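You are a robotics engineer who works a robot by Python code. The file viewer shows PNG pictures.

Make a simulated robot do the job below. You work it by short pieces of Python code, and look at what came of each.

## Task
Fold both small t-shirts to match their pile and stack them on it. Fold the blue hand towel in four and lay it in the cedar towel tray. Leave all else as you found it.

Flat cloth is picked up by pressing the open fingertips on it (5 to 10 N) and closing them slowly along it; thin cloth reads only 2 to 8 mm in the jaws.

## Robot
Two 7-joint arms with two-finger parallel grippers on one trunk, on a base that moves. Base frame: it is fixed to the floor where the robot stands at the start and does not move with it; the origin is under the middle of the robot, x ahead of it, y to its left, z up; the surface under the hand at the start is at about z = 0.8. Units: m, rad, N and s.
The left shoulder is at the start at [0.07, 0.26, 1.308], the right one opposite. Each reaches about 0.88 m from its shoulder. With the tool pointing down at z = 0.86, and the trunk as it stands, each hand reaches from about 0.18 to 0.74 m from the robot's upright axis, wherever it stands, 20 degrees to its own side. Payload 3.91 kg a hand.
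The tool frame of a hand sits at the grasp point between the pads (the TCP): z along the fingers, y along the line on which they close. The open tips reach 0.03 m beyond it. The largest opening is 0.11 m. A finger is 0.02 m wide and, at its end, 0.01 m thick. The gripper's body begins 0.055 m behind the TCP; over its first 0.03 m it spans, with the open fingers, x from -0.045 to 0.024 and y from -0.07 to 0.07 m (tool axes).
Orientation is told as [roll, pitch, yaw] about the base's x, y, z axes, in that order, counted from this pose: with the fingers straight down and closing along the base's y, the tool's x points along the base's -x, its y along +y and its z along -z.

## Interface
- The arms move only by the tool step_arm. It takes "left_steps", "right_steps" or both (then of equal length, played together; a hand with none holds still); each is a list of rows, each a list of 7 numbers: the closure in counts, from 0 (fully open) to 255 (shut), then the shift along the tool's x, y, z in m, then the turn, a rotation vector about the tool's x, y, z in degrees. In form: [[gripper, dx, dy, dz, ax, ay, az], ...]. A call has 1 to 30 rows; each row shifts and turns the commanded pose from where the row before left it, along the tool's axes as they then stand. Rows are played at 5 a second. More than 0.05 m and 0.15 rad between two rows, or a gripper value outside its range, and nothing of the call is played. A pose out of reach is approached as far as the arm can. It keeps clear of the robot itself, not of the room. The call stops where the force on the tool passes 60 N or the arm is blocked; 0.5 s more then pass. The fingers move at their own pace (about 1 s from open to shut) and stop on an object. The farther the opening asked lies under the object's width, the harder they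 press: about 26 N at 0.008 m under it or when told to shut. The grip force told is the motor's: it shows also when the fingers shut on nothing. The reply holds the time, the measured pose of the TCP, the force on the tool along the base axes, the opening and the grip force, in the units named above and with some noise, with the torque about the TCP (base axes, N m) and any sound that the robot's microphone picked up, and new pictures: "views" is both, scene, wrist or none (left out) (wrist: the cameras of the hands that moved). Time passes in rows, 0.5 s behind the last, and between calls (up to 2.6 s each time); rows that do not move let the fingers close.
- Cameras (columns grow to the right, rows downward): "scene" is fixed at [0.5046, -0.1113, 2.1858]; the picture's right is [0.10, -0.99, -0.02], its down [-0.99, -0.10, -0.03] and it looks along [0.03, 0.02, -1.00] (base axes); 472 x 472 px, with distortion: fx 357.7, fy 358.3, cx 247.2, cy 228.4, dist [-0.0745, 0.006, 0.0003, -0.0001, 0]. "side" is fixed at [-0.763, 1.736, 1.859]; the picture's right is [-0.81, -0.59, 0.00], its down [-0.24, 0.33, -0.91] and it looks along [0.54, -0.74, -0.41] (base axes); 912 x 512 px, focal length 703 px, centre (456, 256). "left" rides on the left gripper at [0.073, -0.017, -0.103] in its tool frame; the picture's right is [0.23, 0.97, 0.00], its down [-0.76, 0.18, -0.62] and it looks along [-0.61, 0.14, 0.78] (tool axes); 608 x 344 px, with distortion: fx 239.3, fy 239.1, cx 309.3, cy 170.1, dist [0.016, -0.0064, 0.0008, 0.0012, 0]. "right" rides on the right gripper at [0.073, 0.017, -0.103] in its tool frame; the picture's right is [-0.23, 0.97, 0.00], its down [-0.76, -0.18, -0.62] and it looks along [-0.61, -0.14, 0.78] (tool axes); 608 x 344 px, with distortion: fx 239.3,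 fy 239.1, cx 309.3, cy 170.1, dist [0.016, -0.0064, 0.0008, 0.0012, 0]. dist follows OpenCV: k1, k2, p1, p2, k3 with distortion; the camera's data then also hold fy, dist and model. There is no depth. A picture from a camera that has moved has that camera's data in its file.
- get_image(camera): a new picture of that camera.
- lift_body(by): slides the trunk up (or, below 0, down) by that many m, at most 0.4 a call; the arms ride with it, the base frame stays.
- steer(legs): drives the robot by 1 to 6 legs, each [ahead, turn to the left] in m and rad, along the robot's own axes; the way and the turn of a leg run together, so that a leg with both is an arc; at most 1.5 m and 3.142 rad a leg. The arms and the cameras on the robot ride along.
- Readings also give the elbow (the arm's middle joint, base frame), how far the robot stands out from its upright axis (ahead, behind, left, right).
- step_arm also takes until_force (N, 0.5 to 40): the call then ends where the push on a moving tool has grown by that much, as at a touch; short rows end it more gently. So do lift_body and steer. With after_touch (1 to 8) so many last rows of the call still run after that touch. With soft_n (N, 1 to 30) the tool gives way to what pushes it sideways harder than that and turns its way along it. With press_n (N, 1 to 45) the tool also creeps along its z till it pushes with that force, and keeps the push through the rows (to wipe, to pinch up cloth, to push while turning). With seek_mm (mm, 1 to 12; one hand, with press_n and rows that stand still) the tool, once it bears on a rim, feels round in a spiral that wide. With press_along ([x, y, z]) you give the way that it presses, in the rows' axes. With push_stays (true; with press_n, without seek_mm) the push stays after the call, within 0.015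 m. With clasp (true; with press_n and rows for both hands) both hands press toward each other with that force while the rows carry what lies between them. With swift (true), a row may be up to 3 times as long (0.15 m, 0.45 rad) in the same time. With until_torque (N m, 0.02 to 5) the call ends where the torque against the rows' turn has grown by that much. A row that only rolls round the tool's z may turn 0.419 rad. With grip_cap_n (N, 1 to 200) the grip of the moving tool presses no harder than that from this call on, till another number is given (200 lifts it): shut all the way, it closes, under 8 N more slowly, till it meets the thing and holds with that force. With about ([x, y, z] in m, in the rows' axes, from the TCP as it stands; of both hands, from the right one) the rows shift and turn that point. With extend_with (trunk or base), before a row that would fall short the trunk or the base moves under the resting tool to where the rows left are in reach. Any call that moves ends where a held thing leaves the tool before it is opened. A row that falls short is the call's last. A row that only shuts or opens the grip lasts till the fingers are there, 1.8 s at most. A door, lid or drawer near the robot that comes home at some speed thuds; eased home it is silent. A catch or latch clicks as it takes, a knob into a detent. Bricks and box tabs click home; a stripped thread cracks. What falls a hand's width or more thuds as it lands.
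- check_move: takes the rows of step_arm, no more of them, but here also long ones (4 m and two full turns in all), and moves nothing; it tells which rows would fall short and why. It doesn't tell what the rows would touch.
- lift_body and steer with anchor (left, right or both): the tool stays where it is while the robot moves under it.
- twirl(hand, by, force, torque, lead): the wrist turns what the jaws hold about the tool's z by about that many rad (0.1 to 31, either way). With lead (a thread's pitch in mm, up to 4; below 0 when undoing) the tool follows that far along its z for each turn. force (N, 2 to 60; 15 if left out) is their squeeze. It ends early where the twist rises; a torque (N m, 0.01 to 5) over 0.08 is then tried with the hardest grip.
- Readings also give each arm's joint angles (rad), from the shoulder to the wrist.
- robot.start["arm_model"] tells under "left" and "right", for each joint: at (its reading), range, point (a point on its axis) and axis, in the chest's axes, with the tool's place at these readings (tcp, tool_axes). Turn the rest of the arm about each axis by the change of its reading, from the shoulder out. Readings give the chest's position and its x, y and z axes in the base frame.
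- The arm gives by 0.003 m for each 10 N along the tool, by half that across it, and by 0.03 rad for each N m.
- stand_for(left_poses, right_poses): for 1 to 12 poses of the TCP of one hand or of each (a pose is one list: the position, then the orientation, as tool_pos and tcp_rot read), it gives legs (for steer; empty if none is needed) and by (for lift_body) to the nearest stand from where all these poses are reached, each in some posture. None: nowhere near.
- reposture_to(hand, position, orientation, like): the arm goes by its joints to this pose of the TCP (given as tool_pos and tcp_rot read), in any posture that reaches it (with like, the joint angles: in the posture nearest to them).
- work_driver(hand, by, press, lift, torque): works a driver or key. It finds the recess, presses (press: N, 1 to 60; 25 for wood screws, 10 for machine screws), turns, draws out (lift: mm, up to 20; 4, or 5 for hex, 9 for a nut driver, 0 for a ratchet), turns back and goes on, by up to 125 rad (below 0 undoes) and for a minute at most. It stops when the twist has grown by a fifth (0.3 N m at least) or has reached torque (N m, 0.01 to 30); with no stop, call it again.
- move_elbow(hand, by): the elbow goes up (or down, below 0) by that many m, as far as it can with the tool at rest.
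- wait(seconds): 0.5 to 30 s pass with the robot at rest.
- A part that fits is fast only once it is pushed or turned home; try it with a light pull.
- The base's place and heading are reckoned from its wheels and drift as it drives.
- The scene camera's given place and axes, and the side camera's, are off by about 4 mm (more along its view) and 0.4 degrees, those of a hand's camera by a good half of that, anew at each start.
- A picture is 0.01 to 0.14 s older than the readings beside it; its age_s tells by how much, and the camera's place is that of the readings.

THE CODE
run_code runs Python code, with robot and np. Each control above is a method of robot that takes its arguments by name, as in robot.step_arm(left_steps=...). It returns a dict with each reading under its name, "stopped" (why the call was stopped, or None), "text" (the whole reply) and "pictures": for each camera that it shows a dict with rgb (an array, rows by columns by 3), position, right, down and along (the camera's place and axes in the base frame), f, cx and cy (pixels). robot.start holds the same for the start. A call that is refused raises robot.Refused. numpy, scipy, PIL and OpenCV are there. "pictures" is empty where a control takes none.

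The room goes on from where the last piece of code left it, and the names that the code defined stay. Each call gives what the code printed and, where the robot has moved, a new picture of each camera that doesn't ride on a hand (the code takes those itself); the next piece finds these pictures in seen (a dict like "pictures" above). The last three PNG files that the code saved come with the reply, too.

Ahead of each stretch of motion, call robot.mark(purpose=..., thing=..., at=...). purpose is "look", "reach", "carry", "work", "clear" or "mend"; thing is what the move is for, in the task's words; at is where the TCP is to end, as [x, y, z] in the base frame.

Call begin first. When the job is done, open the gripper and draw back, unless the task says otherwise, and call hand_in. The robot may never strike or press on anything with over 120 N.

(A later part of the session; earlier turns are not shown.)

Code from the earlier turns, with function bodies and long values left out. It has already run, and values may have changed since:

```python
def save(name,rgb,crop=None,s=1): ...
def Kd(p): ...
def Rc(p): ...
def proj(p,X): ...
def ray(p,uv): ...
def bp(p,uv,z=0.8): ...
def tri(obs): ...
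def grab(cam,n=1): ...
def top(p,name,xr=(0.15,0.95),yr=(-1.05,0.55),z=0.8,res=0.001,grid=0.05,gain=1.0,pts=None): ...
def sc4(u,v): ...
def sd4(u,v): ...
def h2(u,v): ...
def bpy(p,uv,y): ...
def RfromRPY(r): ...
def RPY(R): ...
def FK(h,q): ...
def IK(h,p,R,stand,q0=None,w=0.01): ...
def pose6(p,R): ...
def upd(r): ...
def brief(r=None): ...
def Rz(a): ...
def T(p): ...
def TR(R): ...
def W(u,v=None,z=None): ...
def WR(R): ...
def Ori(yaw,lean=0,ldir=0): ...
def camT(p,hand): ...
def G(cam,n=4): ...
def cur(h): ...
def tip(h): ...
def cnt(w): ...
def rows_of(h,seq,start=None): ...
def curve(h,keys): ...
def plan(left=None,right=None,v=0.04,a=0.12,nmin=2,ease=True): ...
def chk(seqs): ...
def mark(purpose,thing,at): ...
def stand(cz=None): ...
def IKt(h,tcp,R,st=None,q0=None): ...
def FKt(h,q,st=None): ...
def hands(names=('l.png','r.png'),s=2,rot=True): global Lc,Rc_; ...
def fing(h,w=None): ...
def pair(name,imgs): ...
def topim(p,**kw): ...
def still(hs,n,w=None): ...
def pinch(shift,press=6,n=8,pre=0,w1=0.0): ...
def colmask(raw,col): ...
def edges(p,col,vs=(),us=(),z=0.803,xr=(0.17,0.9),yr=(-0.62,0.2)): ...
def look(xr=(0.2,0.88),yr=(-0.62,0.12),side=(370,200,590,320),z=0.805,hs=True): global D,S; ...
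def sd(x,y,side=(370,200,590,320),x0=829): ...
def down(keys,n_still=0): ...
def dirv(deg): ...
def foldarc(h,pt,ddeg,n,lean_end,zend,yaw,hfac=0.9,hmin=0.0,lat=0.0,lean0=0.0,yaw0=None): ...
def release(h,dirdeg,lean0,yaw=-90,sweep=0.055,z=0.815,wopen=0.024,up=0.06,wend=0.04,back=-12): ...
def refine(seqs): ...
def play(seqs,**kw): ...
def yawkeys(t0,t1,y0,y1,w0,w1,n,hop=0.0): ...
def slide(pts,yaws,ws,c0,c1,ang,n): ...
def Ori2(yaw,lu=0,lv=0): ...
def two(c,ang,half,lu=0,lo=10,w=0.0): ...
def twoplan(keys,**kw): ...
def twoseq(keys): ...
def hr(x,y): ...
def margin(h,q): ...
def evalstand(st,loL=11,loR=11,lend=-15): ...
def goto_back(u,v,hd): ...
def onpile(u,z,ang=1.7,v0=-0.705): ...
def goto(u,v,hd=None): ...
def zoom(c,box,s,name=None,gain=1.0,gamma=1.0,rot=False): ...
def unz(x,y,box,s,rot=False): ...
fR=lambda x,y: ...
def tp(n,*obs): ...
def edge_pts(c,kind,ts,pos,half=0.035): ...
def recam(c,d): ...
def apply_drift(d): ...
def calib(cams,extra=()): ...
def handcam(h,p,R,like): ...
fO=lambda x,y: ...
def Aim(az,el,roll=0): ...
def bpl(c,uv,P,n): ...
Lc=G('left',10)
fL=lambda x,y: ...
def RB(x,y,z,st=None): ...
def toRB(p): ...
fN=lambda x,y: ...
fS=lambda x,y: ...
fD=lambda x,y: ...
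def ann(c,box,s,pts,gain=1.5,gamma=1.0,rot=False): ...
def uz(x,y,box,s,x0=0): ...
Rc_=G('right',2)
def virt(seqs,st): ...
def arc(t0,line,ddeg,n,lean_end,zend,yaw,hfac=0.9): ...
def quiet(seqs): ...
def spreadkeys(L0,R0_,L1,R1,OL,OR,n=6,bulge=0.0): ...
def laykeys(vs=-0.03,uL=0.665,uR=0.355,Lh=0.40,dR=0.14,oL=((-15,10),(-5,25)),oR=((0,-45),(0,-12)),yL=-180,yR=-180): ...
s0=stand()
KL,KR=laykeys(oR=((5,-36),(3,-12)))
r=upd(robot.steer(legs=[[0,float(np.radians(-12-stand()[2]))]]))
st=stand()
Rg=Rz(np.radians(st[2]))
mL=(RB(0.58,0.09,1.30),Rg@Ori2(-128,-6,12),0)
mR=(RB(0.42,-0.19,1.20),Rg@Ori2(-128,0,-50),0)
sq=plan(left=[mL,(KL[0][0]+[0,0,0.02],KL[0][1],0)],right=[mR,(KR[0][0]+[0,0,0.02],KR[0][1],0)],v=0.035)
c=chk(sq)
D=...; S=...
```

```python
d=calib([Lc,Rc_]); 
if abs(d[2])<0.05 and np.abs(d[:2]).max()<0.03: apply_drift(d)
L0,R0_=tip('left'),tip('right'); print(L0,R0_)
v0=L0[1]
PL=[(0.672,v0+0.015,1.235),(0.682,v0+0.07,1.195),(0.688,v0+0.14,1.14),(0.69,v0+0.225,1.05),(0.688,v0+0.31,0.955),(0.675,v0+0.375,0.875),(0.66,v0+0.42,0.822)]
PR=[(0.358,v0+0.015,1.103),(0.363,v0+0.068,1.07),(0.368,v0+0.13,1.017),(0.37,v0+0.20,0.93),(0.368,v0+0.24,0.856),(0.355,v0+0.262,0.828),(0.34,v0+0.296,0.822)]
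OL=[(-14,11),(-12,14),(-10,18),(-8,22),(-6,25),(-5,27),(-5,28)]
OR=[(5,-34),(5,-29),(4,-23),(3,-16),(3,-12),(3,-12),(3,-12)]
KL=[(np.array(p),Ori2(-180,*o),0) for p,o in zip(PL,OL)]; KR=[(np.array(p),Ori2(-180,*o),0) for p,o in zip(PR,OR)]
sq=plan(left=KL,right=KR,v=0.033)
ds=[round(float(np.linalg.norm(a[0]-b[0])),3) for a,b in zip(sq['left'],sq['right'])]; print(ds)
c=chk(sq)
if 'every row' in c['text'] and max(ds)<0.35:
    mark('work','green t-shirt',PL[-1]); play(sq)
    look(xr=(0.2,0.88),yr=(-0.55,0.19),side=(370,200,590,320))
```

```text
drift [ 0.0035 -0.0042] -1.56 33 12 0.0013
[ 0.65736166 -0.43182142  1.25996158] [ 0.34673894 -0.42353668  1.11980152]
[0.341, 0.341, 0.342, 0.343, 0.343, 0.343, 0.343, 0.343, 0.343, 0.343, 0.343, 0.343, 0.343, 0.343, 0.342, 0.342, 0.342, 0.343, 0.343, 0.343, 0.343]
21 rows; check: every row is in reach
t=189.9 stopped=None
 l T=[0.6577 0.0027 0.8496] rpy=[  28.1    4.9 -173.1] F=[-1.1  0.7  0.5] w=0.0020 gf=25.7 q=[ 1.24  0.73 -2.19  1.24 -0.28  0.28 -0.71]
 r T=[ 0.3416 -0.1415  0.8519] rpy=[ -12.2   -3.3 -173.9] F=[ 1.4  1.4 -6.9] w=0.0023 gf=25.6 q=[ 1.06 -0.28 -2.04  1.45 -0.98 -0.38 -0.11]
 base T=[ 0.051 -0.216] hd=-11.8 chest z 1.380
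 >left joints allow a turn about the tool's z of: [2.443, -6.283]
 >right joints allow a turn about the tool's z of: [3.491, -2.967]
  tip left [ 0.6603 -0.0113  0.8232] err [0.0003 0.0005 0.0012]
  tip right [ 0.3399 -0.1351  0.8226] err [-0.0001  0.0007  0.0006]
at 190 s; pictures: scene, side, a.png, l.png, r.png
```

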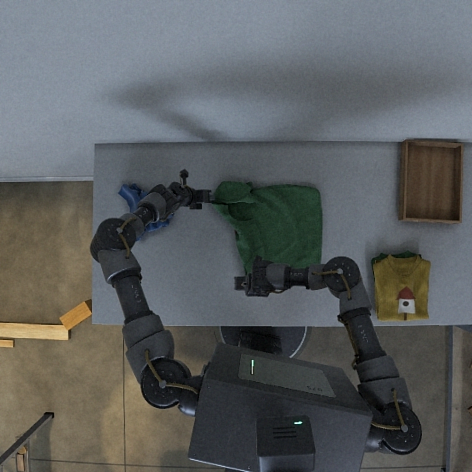

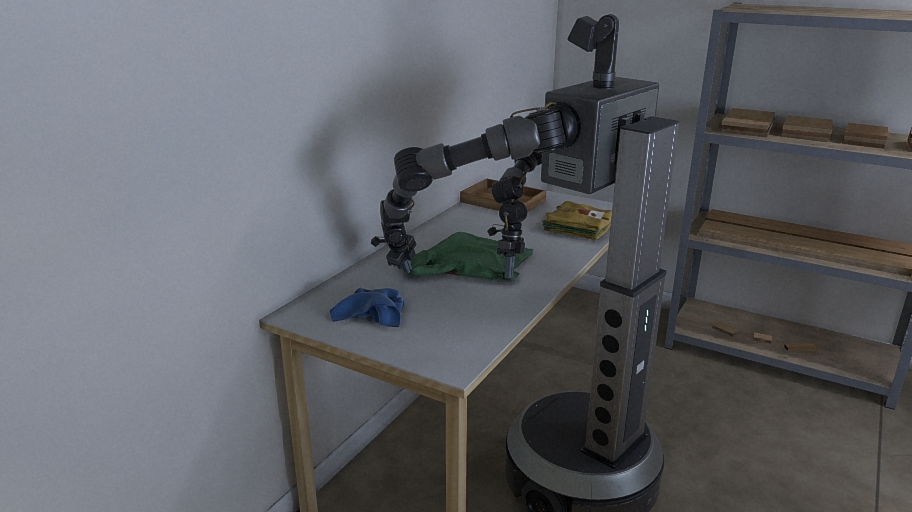

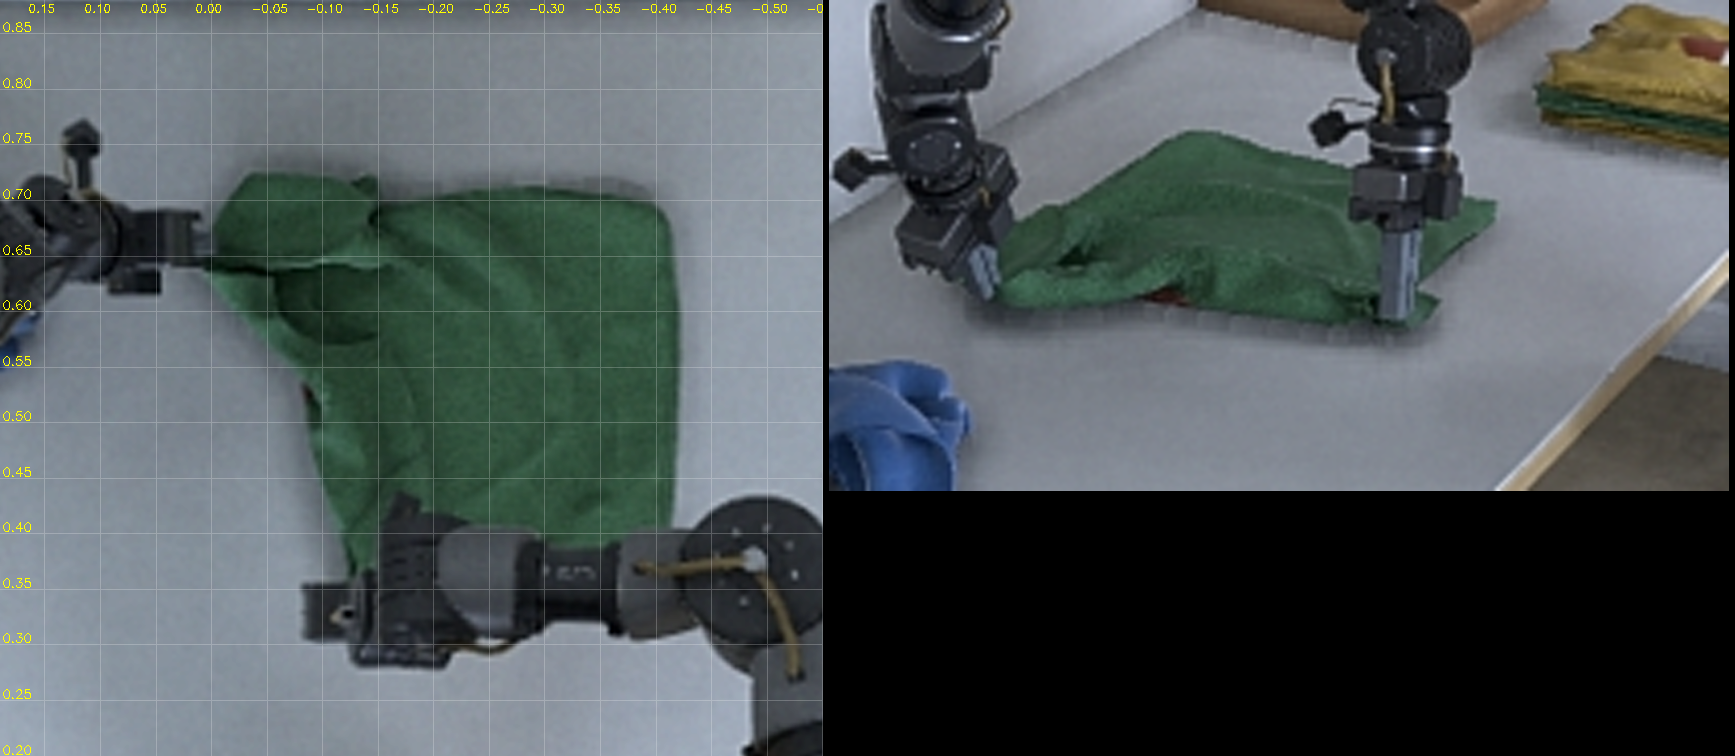

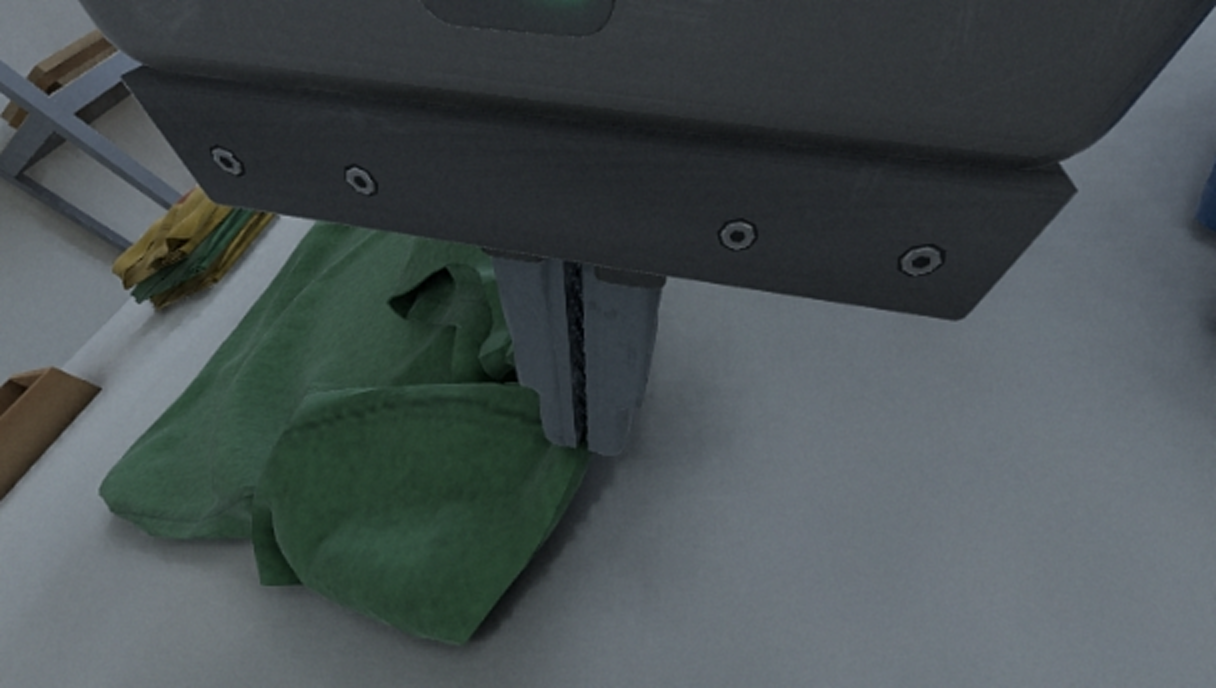

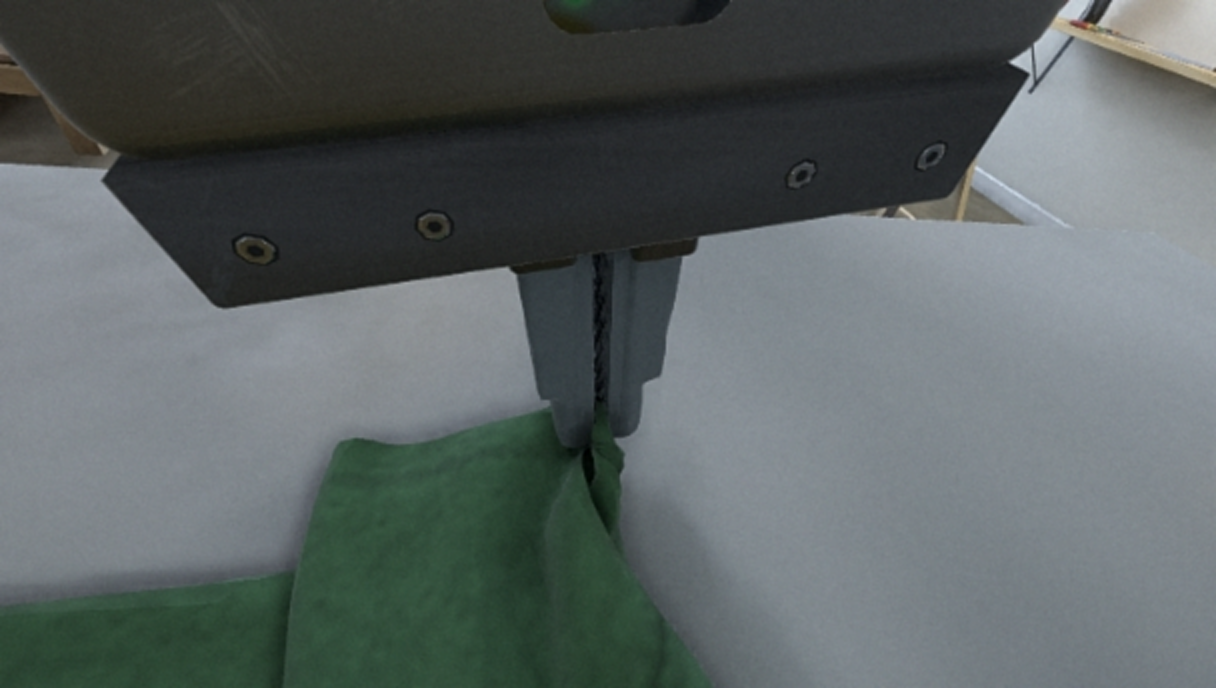

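```python
Lc=G('left',5); Rc_=G('right',5)
zoom(Lc,(30,90,330,335),4.5,'l.png',gain=2.1,gamma=0.85,rot=True)
pair('r.png',[topim(Rc_,xr=(0.26,0.48),yr=(-0.45,-0.08),res=0.0004,z=0.812,gain=1.8),topim(S,xr=(0.42,0.78),yr=(-0.45,0.03),res=0.0006,z=0.812,gain=2.0)])
zoom(D,(390,220,545,295),9,'a.png',gain=1.9,gamma=0.9);
```

```text
at 190 s; pictures: l.png, r.png, a.png
```

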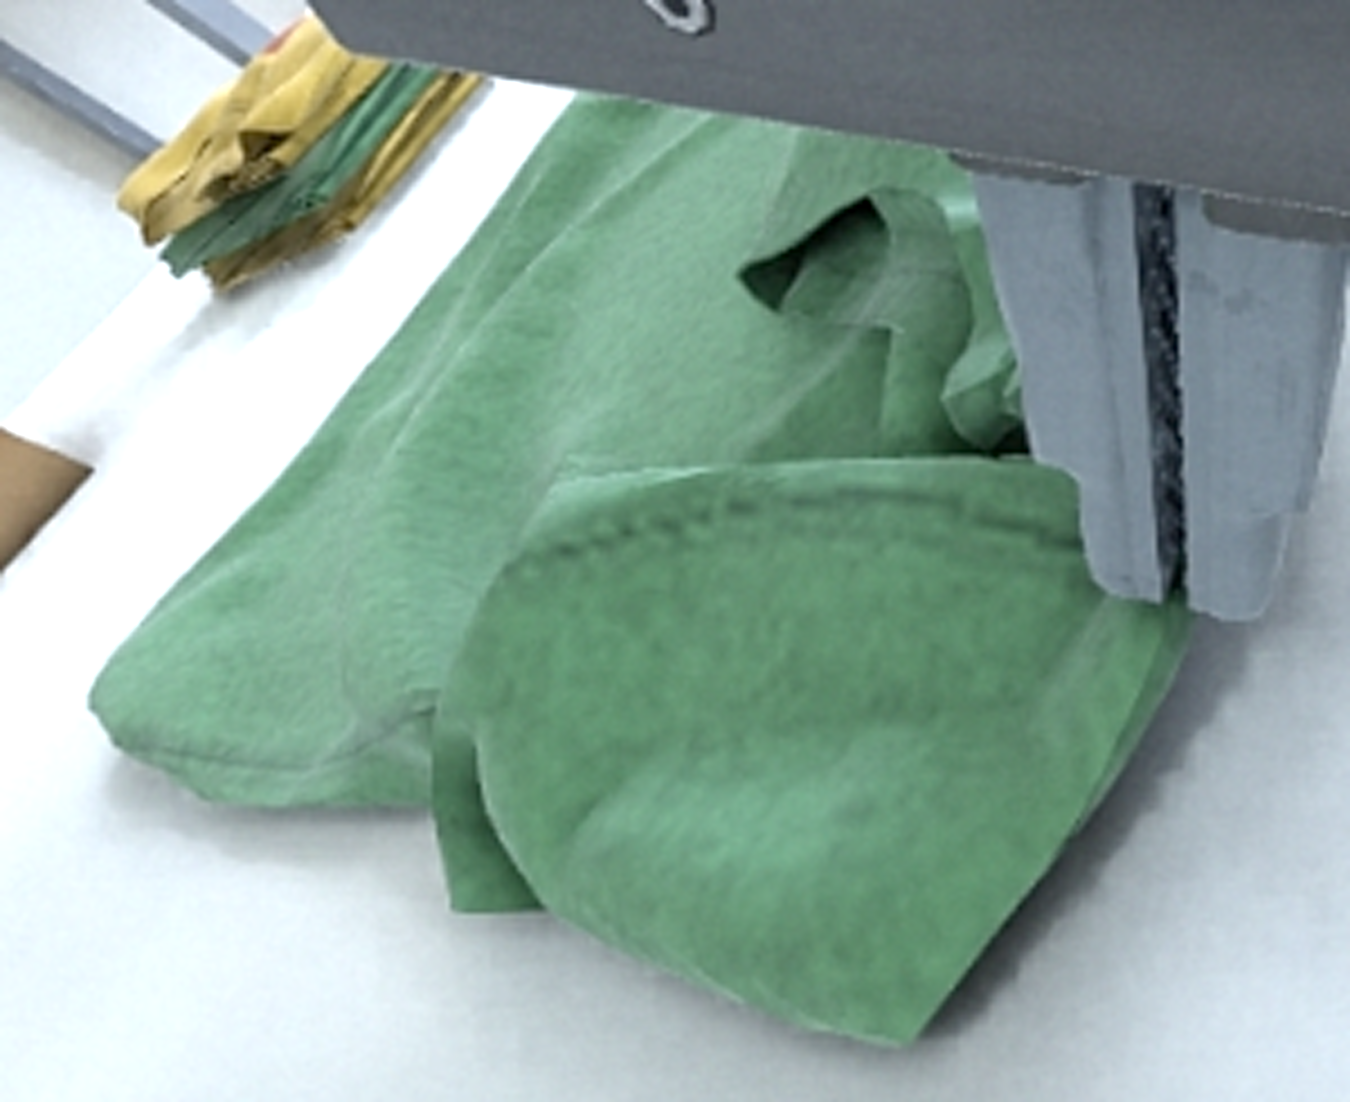

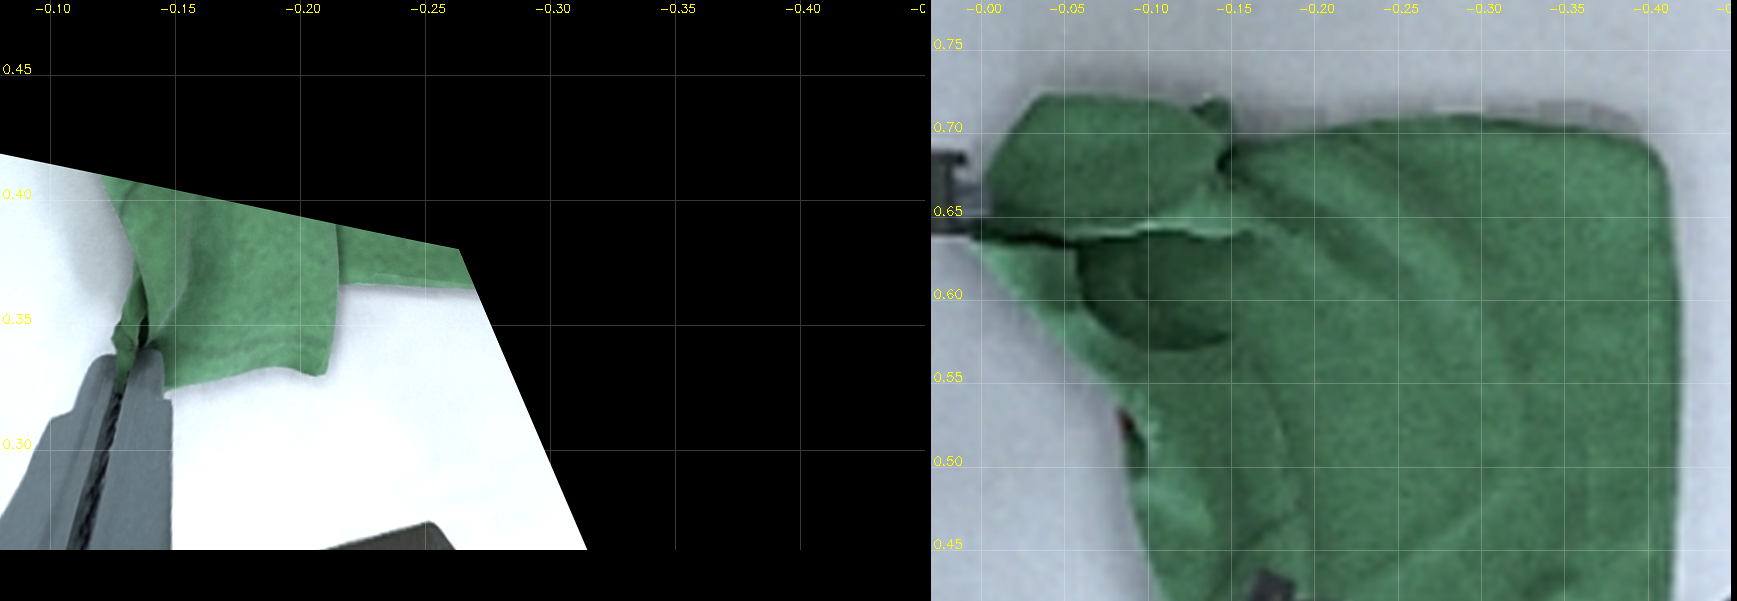

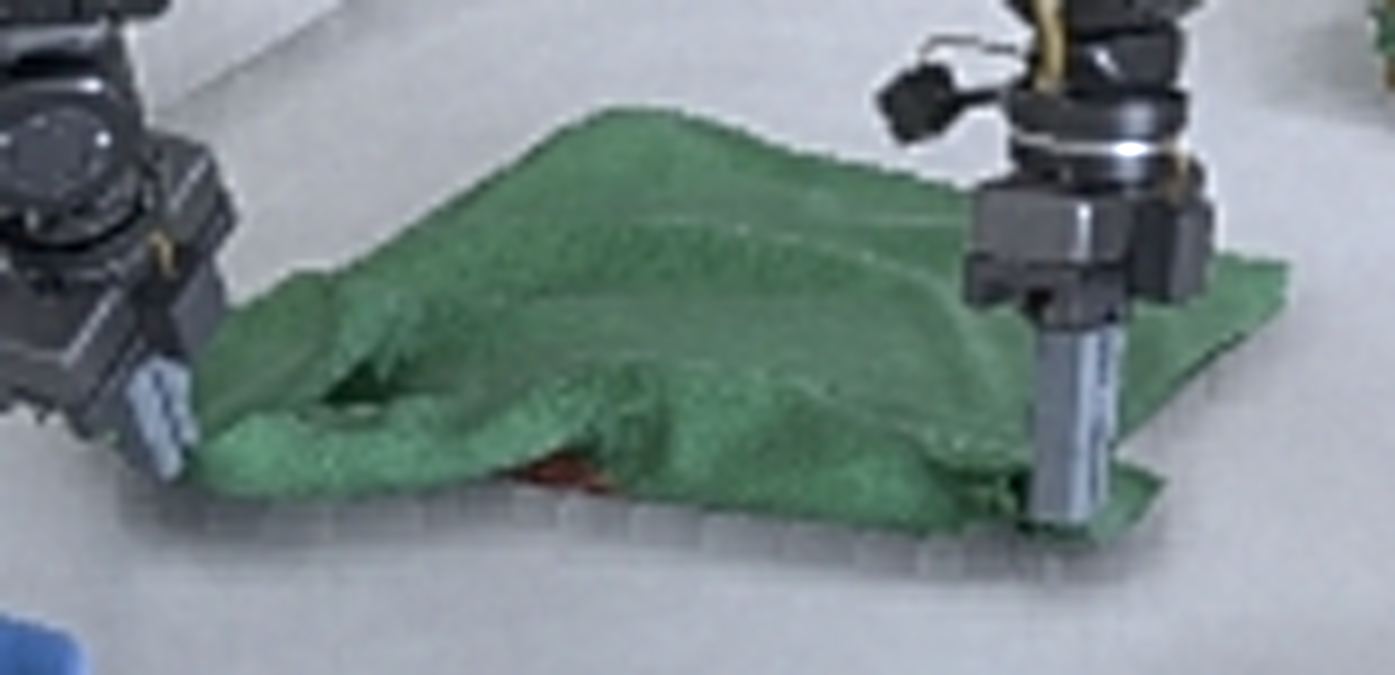

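```python
mark('reach','green t-shirt',(0.345,-0.195,0.805))
r=upd(robot.steer(legs=[[0,float(np.radians(12-stand()[2]))]],anchor='both')); brief(r)
print(tip('left'),tip('right'))
Lc=G('left',3); Rc_=G('right',3); d=calib([Lc,Rc_])
pair('r.png',[topim(Rc_,xr=(0.26,0.44),yr=(-0.3,-0.08),res=0.0003,z=0.81,gain=1.6)])
```

```text
t=194.1 stopped=None
 l T=[ 0.6617 -0.0075  0.8494] rpy=[  28.     4.9 -173.8] F=[-1.1  0.3  0.4] w=0.0020 gf=25.8 q=[ 1.16 -0.02 -2.32  0.41 -0.38  0.75 -0.76]
 r T=[ 0.3424 -0.1461  0.8517] rpy=[ -12.3   -3.2 -174.8] F=[ 1.1  2.4 -6.5] w=0.0023 gf=25.9 q=[ 1.06  0.06 -2.    1.77 -0.95 -0.59  0.2 ]
 base T=[ 0.047 -0.213] hd=11.1 chest z 1.380
[ 0.66414081 -0.02155797  0.82301379] [ 0.34079038 -0.13973482  0.82243665]
drift [0.0034 0.    ] 0.84 4 0 0.002
at 194 s; pictures: scene, side, r.png
```

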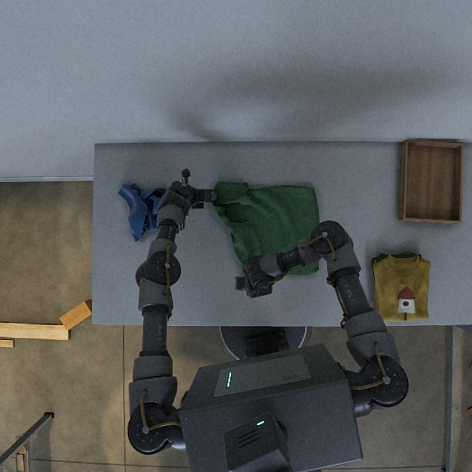

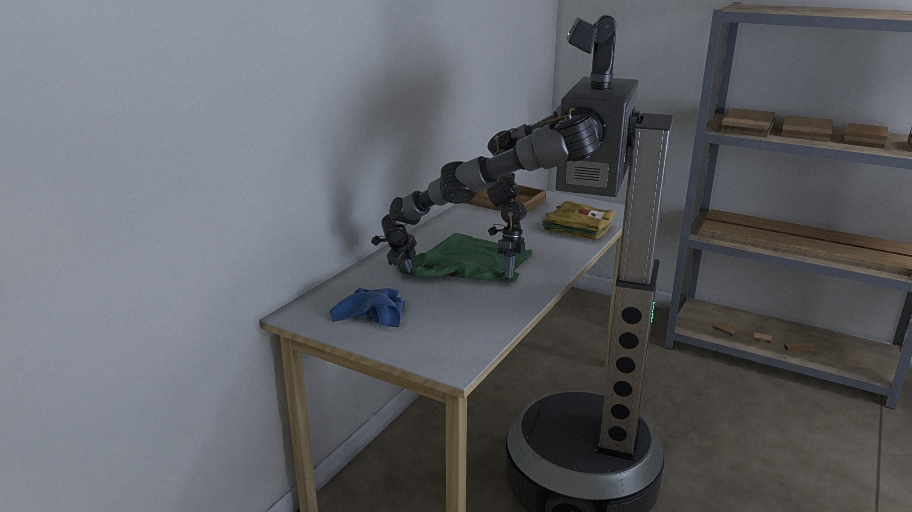

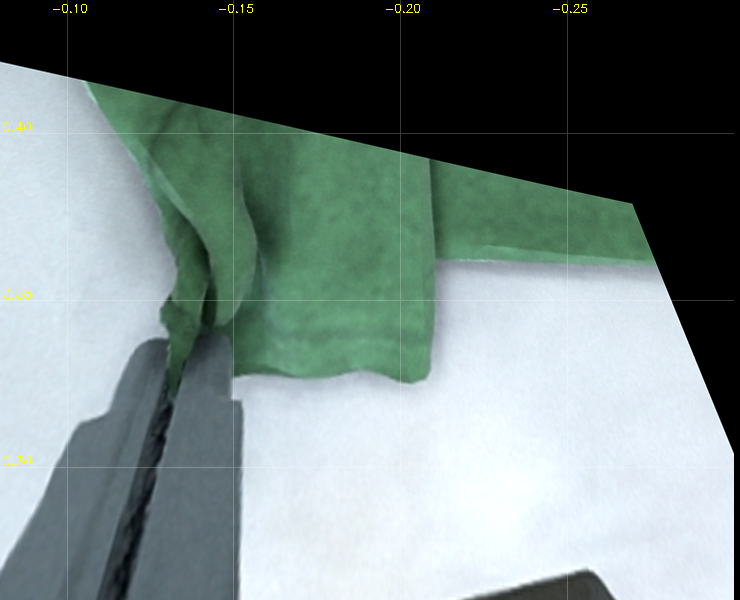

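```python
t0=tip('right')
k=[(t0+[0,0.006,0.002],Ori2(-180,3,-11),0.014),(t0+[-0.008,0.006,0.025],Ori2(-180,2,-9),0.026),(np.array([0.333,-0.17,0.856]),Ori2(-180,0,-4),0.034),(np.array([0.338,-0.194,0.842]),Ori2(-180,0,0),0.036)]
sq=plan(right=k,v=0.018,nmin=8); c=chk(sq)
if 'every row' in c['text']:
    play(sq); Rc_=G('right',3); S=G('scene',4)
    pair('r.png',[topim(Rc_,xr=(0.26,0.44),yr=(-0.3,-0.08),res=0.0003,z=0.812,gain=1.6,pts=fing('right')),zoom(Rc_,(170,130,440,344),3,None,1.5,rot=True)])
```

```text
8 rows; check: every row is in reach
t=196.4 stopped=None
 l T=[ 0.6617 -0.0072  0.8494] rpy=[  28.     4.9 -173.8] F=[-0.7  0.   0.5] w=0.0020 gf=25.8 q=[ 1.16 -0.01 -2.32  0.42 -0.38  0.75 -0.76]
 r T=[ 0.3382 -0.1941  0.8723] rpy=[-2.000e-01 -1.000e-01 -1.744e+02] F=[ 0.6  2.5 -6.6] w=0.0364 gf=0.1 q=[ 1.13 -0.01 -2.04  1.87 -1.26 -0.56  0.51]
 base T=[ 0.047 -0.213] hd=11.1 chest z 1.380
 >right joints allow a turn about the tool's z of: [2.443, -3.665]
  tip right [ 0.3381 -0.194   0.8423] err [0.0001 0.     0.0003]
at 196 s; pictures: scene, side, r.png
```

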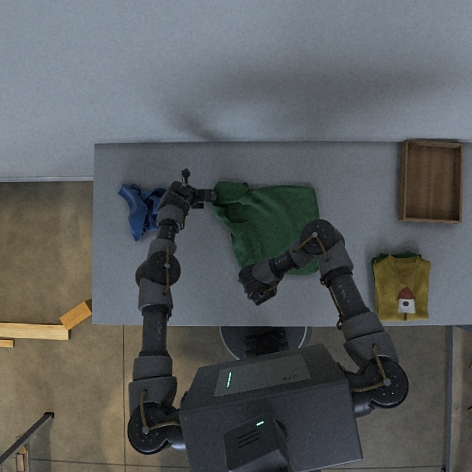

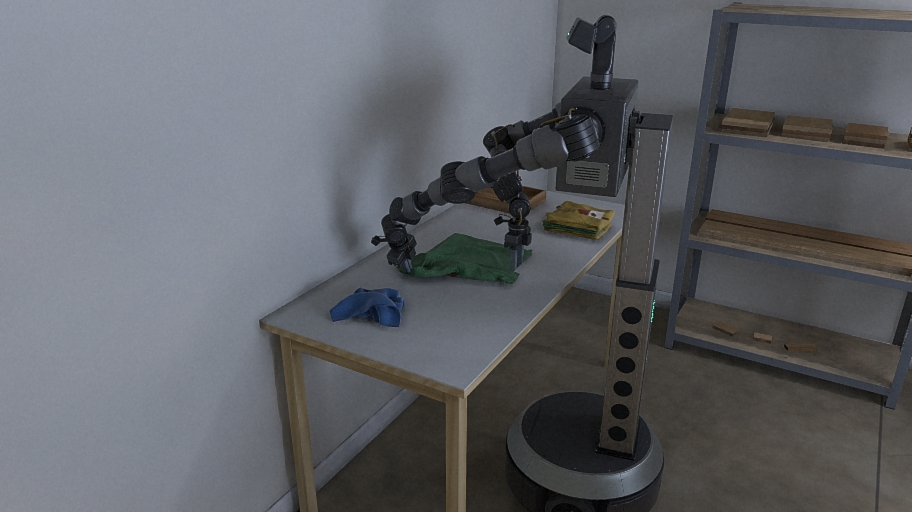

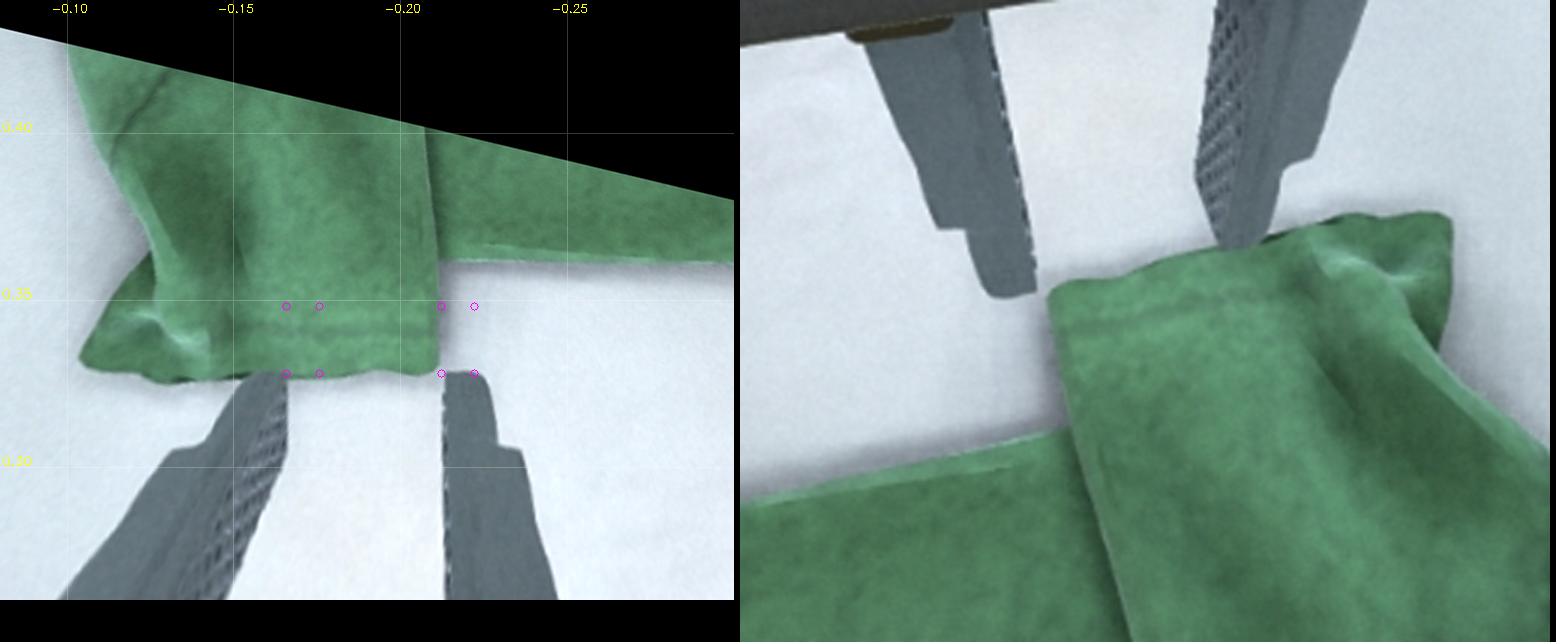

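```python
play(plan(right=[(np.array([0.340,-0.192,0.807]),Ori(-180),0.036)],v=0.015))
pinch({'right':(0,0.016,0)},press=3,n=7,pre=5)
Rc_=G('right',3)
pair('r.png',[topim(Rc_,xr=(0.26,0.44),yr=(-0.3,-0.08),res=0.0003,z=0.812,gain=1.6,pts=fing('right')),zoom(Rc_,(170,130,440,344),3,None,1.5,rot=True)])
```

```text
t=197.9 stopped=None
 l T=[ 0.6616 -0.0072  0.8495] rpy=[  28.     5.  -173.8] F=[-0.8  0.5  0.7] w=0.0020 gf=25.7 q=[ 1.16 -0.01 -2.32  0.42 -0.38  0.75 -0.76]
 r T=[ 0.3399 -0.192   0.8366] rpy=[ 2.000e-01  1.000e-01 -1.745e+02] F=[ 0.8  2.5 -6.7] w=0.0335 gf=0.1 q=[ 1.06 -0.01 -2.06  1.74 -1.18 -0.58  0.39]
 base T=[ 0.047 -0.213] hd=11.1 chest z 1.380
 >right joints allow a turn about the tool's z of: [2.618, -3.491]
  tip right [ 0.34   -0.1921  0.8066] err [-0.     -0.0001 -0.0004]
t=200.8 stopped=None
 l T=[ 0.6614 -0.0076  0.8497] rpy=[  28.     5.  -173.8] F=[-1.1  0.3  0.3] w=0.0020 gf=26.2 q=[ 1.16 -0.01 -2.32  0.42 -0.38  0.75 -0.76]
 r T=[ 0.34   -0.1765  0.8323] rpy=[ 0.000e+00  1.000e-01 -1.742e+02] F=[1.  0.1 2.7] w=0.0065 gf=3.8 q=[ 1.05 -0.04 -2.05  1.69 -1.17 -0.57  0.36]
 base T=[ 0.047 -0.213] hd=11.1 chest z 1.380
 >right joints allow a turn about the tool's z of: [2.793, -3.491]
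[array([ 0.3401, -0.1765,  0.8023])]
at 201 s; pictures: scene, side, r.png
```

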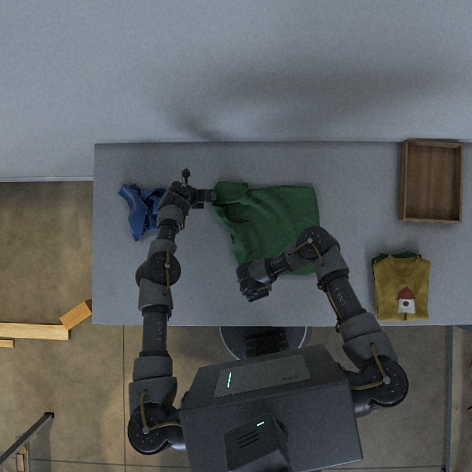

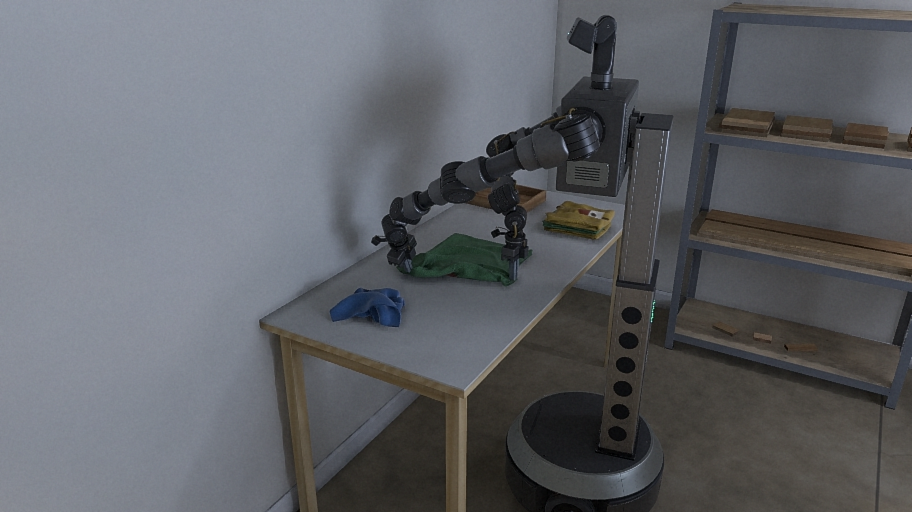

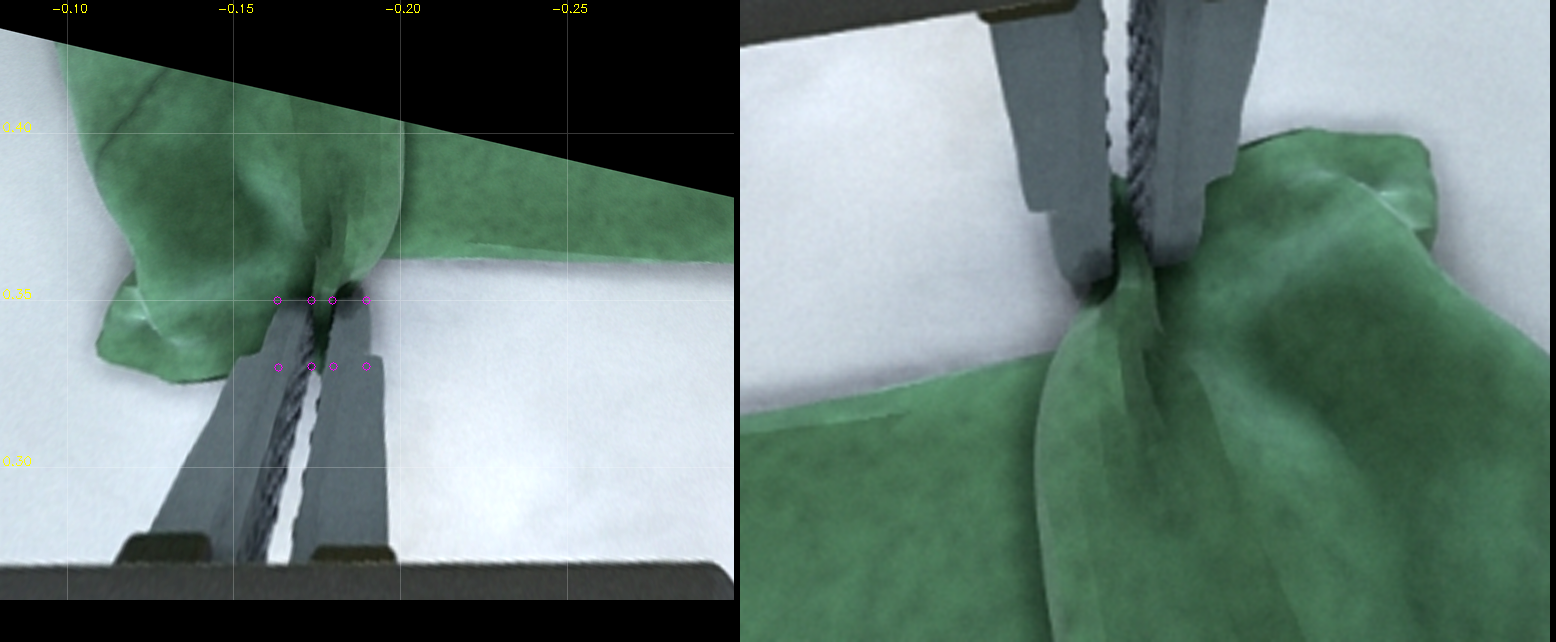

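```python
PL=[(0.665,-0.022,0.835),(0.668,-0.022,0.865),(0.674,-0.015,0.885),(0.68,-0.003,0.878),(0.683,0.008,0.852),(0.683,0.014,0.826)]
PR=[(0.338,-0.174,0.83),(0.330,-0.155,0.875),(0.322,-0.118,0.905),(0.318,-0.075,0.895),(0.318,-0.048,0.86),(0.319,-0.04,0.828)]
OL=[(-8,26),(-10,22),(-10,20),(-10,22),(-10,26),(-10,28)]
OR=[(0,0),(0,2),(0,5),(0,9),(0,12),(0,14)]
KL=[(np.array(p),Ori2(-180,*o),0) for p,o in zip(PL,OL)]; KR=[(np.array(p),Ori2(-180,*o),0) for p,o in zip(PR,OR)]
sq=plan(left=KL,right=KR,v=0.028)
ds=[round(float(np.linalg.norm(a[0]-b[0])),3) for a,b in zip(sq['left'],sq['right'])]; print(ds)
c=chk(sq)
if 'every row' in c['text']:
    mark('work','green t-shirt',PR[-1]); play(sq)
    look(xr=(0.2,0.88),yr=(-0.55,0.19),side=(360,210,560,320))
```

```text
[0.36, 0.361, 0.363, 0.364, 0.367, 0.368, 0.369, 0.369, 0.369, 0.368, 0.368]
11 rows; check: right hand would fall short: row 7, 8, 9, 10, 11 (row 7: the arm would meet the robot's body; short by 0.005 m and 0.0 rad; no clear posture reaches the last pose from here; it does with the tool turned by [0.524, 0.052, 0.0] rad about the base axes; with extend_with the robot looks for a place from which the rows are in reach)
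at 201 s; pictures: scene, side
```

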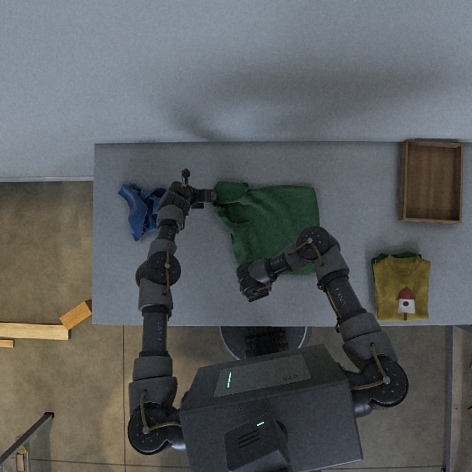

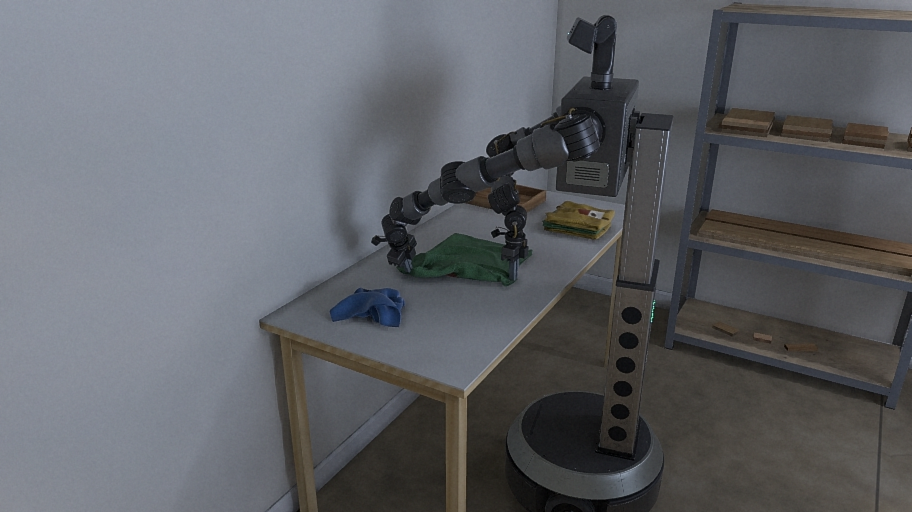

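```python
PL=[(0.665,-0.022,0.835),(0.668,-0.022,0.865),(0.674,-0.02,0.885),(0.68,-0.012,0.878),(0.683,-0.004,0.852),(0.683,0.0,0.826)]
PR=[(0.338,-0.174,0.83),(0.330,-0.155,0.875),(0.322,-0.122,0.905),(0.318,-0.085,0.895),(0.318,-0.062,0.86),(0.319,-0.055,0.828)]
for oe in [(15,8),(12,2),(8,-3),(5,-9)]:
    OR=[tuple(np.array(oe)*f) for f in (0.1,0.35,0.6,0.85,1,1)]
    KL=[(np.array(p),Ori2(-180,*o),0) for p,o in zip(PL,OL)]; KR=[(np.array(p),Ori2(-180,*o),0) for p,o in zip(PR,OR)]
    sq=plan(left=KL,right=KR,v=0.028); print(oe,quiet(sq)[:300])
```

```text
(15, 8) right hand would fall short: row 9, 10 (row 9: the arm would meet the robot's body; short by 0.02 m and 0.0 rad; the last pose is in reach with the trunk moved by -0.05 m; with extend_with the robot looks for a place from which the rows are in reach)
(12, 2) every row is in reach
(8, -3) every row is in reach
(5, -9) every row is in reach
at 201 s; pictures: scene, side
```

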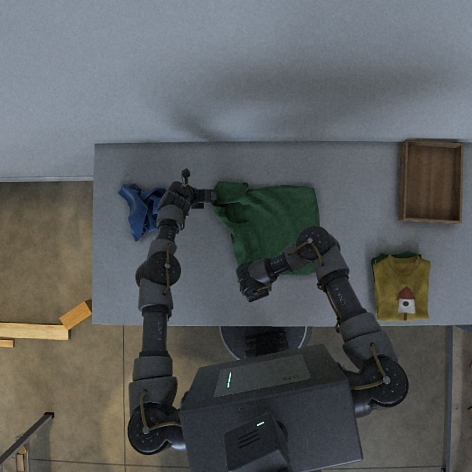

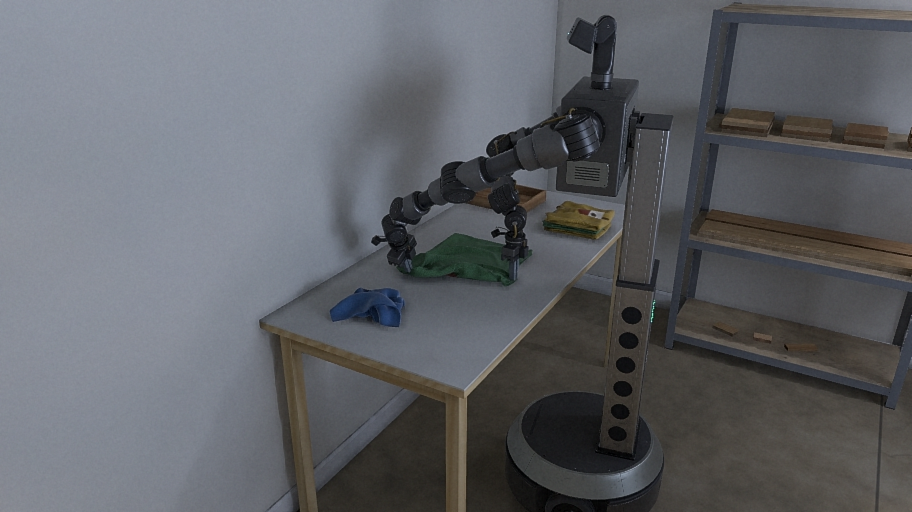

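```python
oe=(12,2); OR=[tuple(np.array(oe)*f) for f in (0.1,0.35,0.6,0.85,1,1)]
KL=[(np.array(p),Ori2(-180,*o),0) for p,o in zip(PL,OL)]; KR=[(np.array(p),Ori2(-180,*o),0) for p,o in zip(PR,OR)]
sq=plan(left=KL,right=KR,v=0.028)
mark('work','green t-shirt',PR[-1]); play(sq)
look(xr=(0.2,0.88),yr=(-0.55,0.19),side=(360,210,560,320))
```

```text
t=203.4 stopped=None
 l T=[0.6783 0.0135 0.852 ] rpy=[  28.1    9.4 -172. ] F=[-1.   0.3  0.5] w=0.0020 gf=26.0 q=[ 1.15  0.02 -2.27  0.39 -0.36  0.7  -0.81]
 r T=[ 0.3258 -0.0527  0.854 ] rpy=[   2.   -11.8 -174.8] F=[ 1.2  2.2 -6.6] w=0.0034 gf=26.0 q=[ 1.1  -0.34 -2.02  1.24 -1.15 -0.12  0.23]
 base T=[ 0.047 -0.213] hd=11.1 chest z 1.380
 >left joints allow a turn about the tool's z of: [2.443, -4.014]
 >right joints allow a turn about the tool's z of: [2.967, -1.047]
  tip left [ 6.832e-01 -4.000e-04  8.259e-01] err [ 0.0002 -0.0004 -0.0001]
  tip right [ 0.3197 -0.0537  0.8247] err [ 0.0007  0.0013 -0.0033]
at 203 s; pictures: scene, side, a.png, l.png, r.png
```

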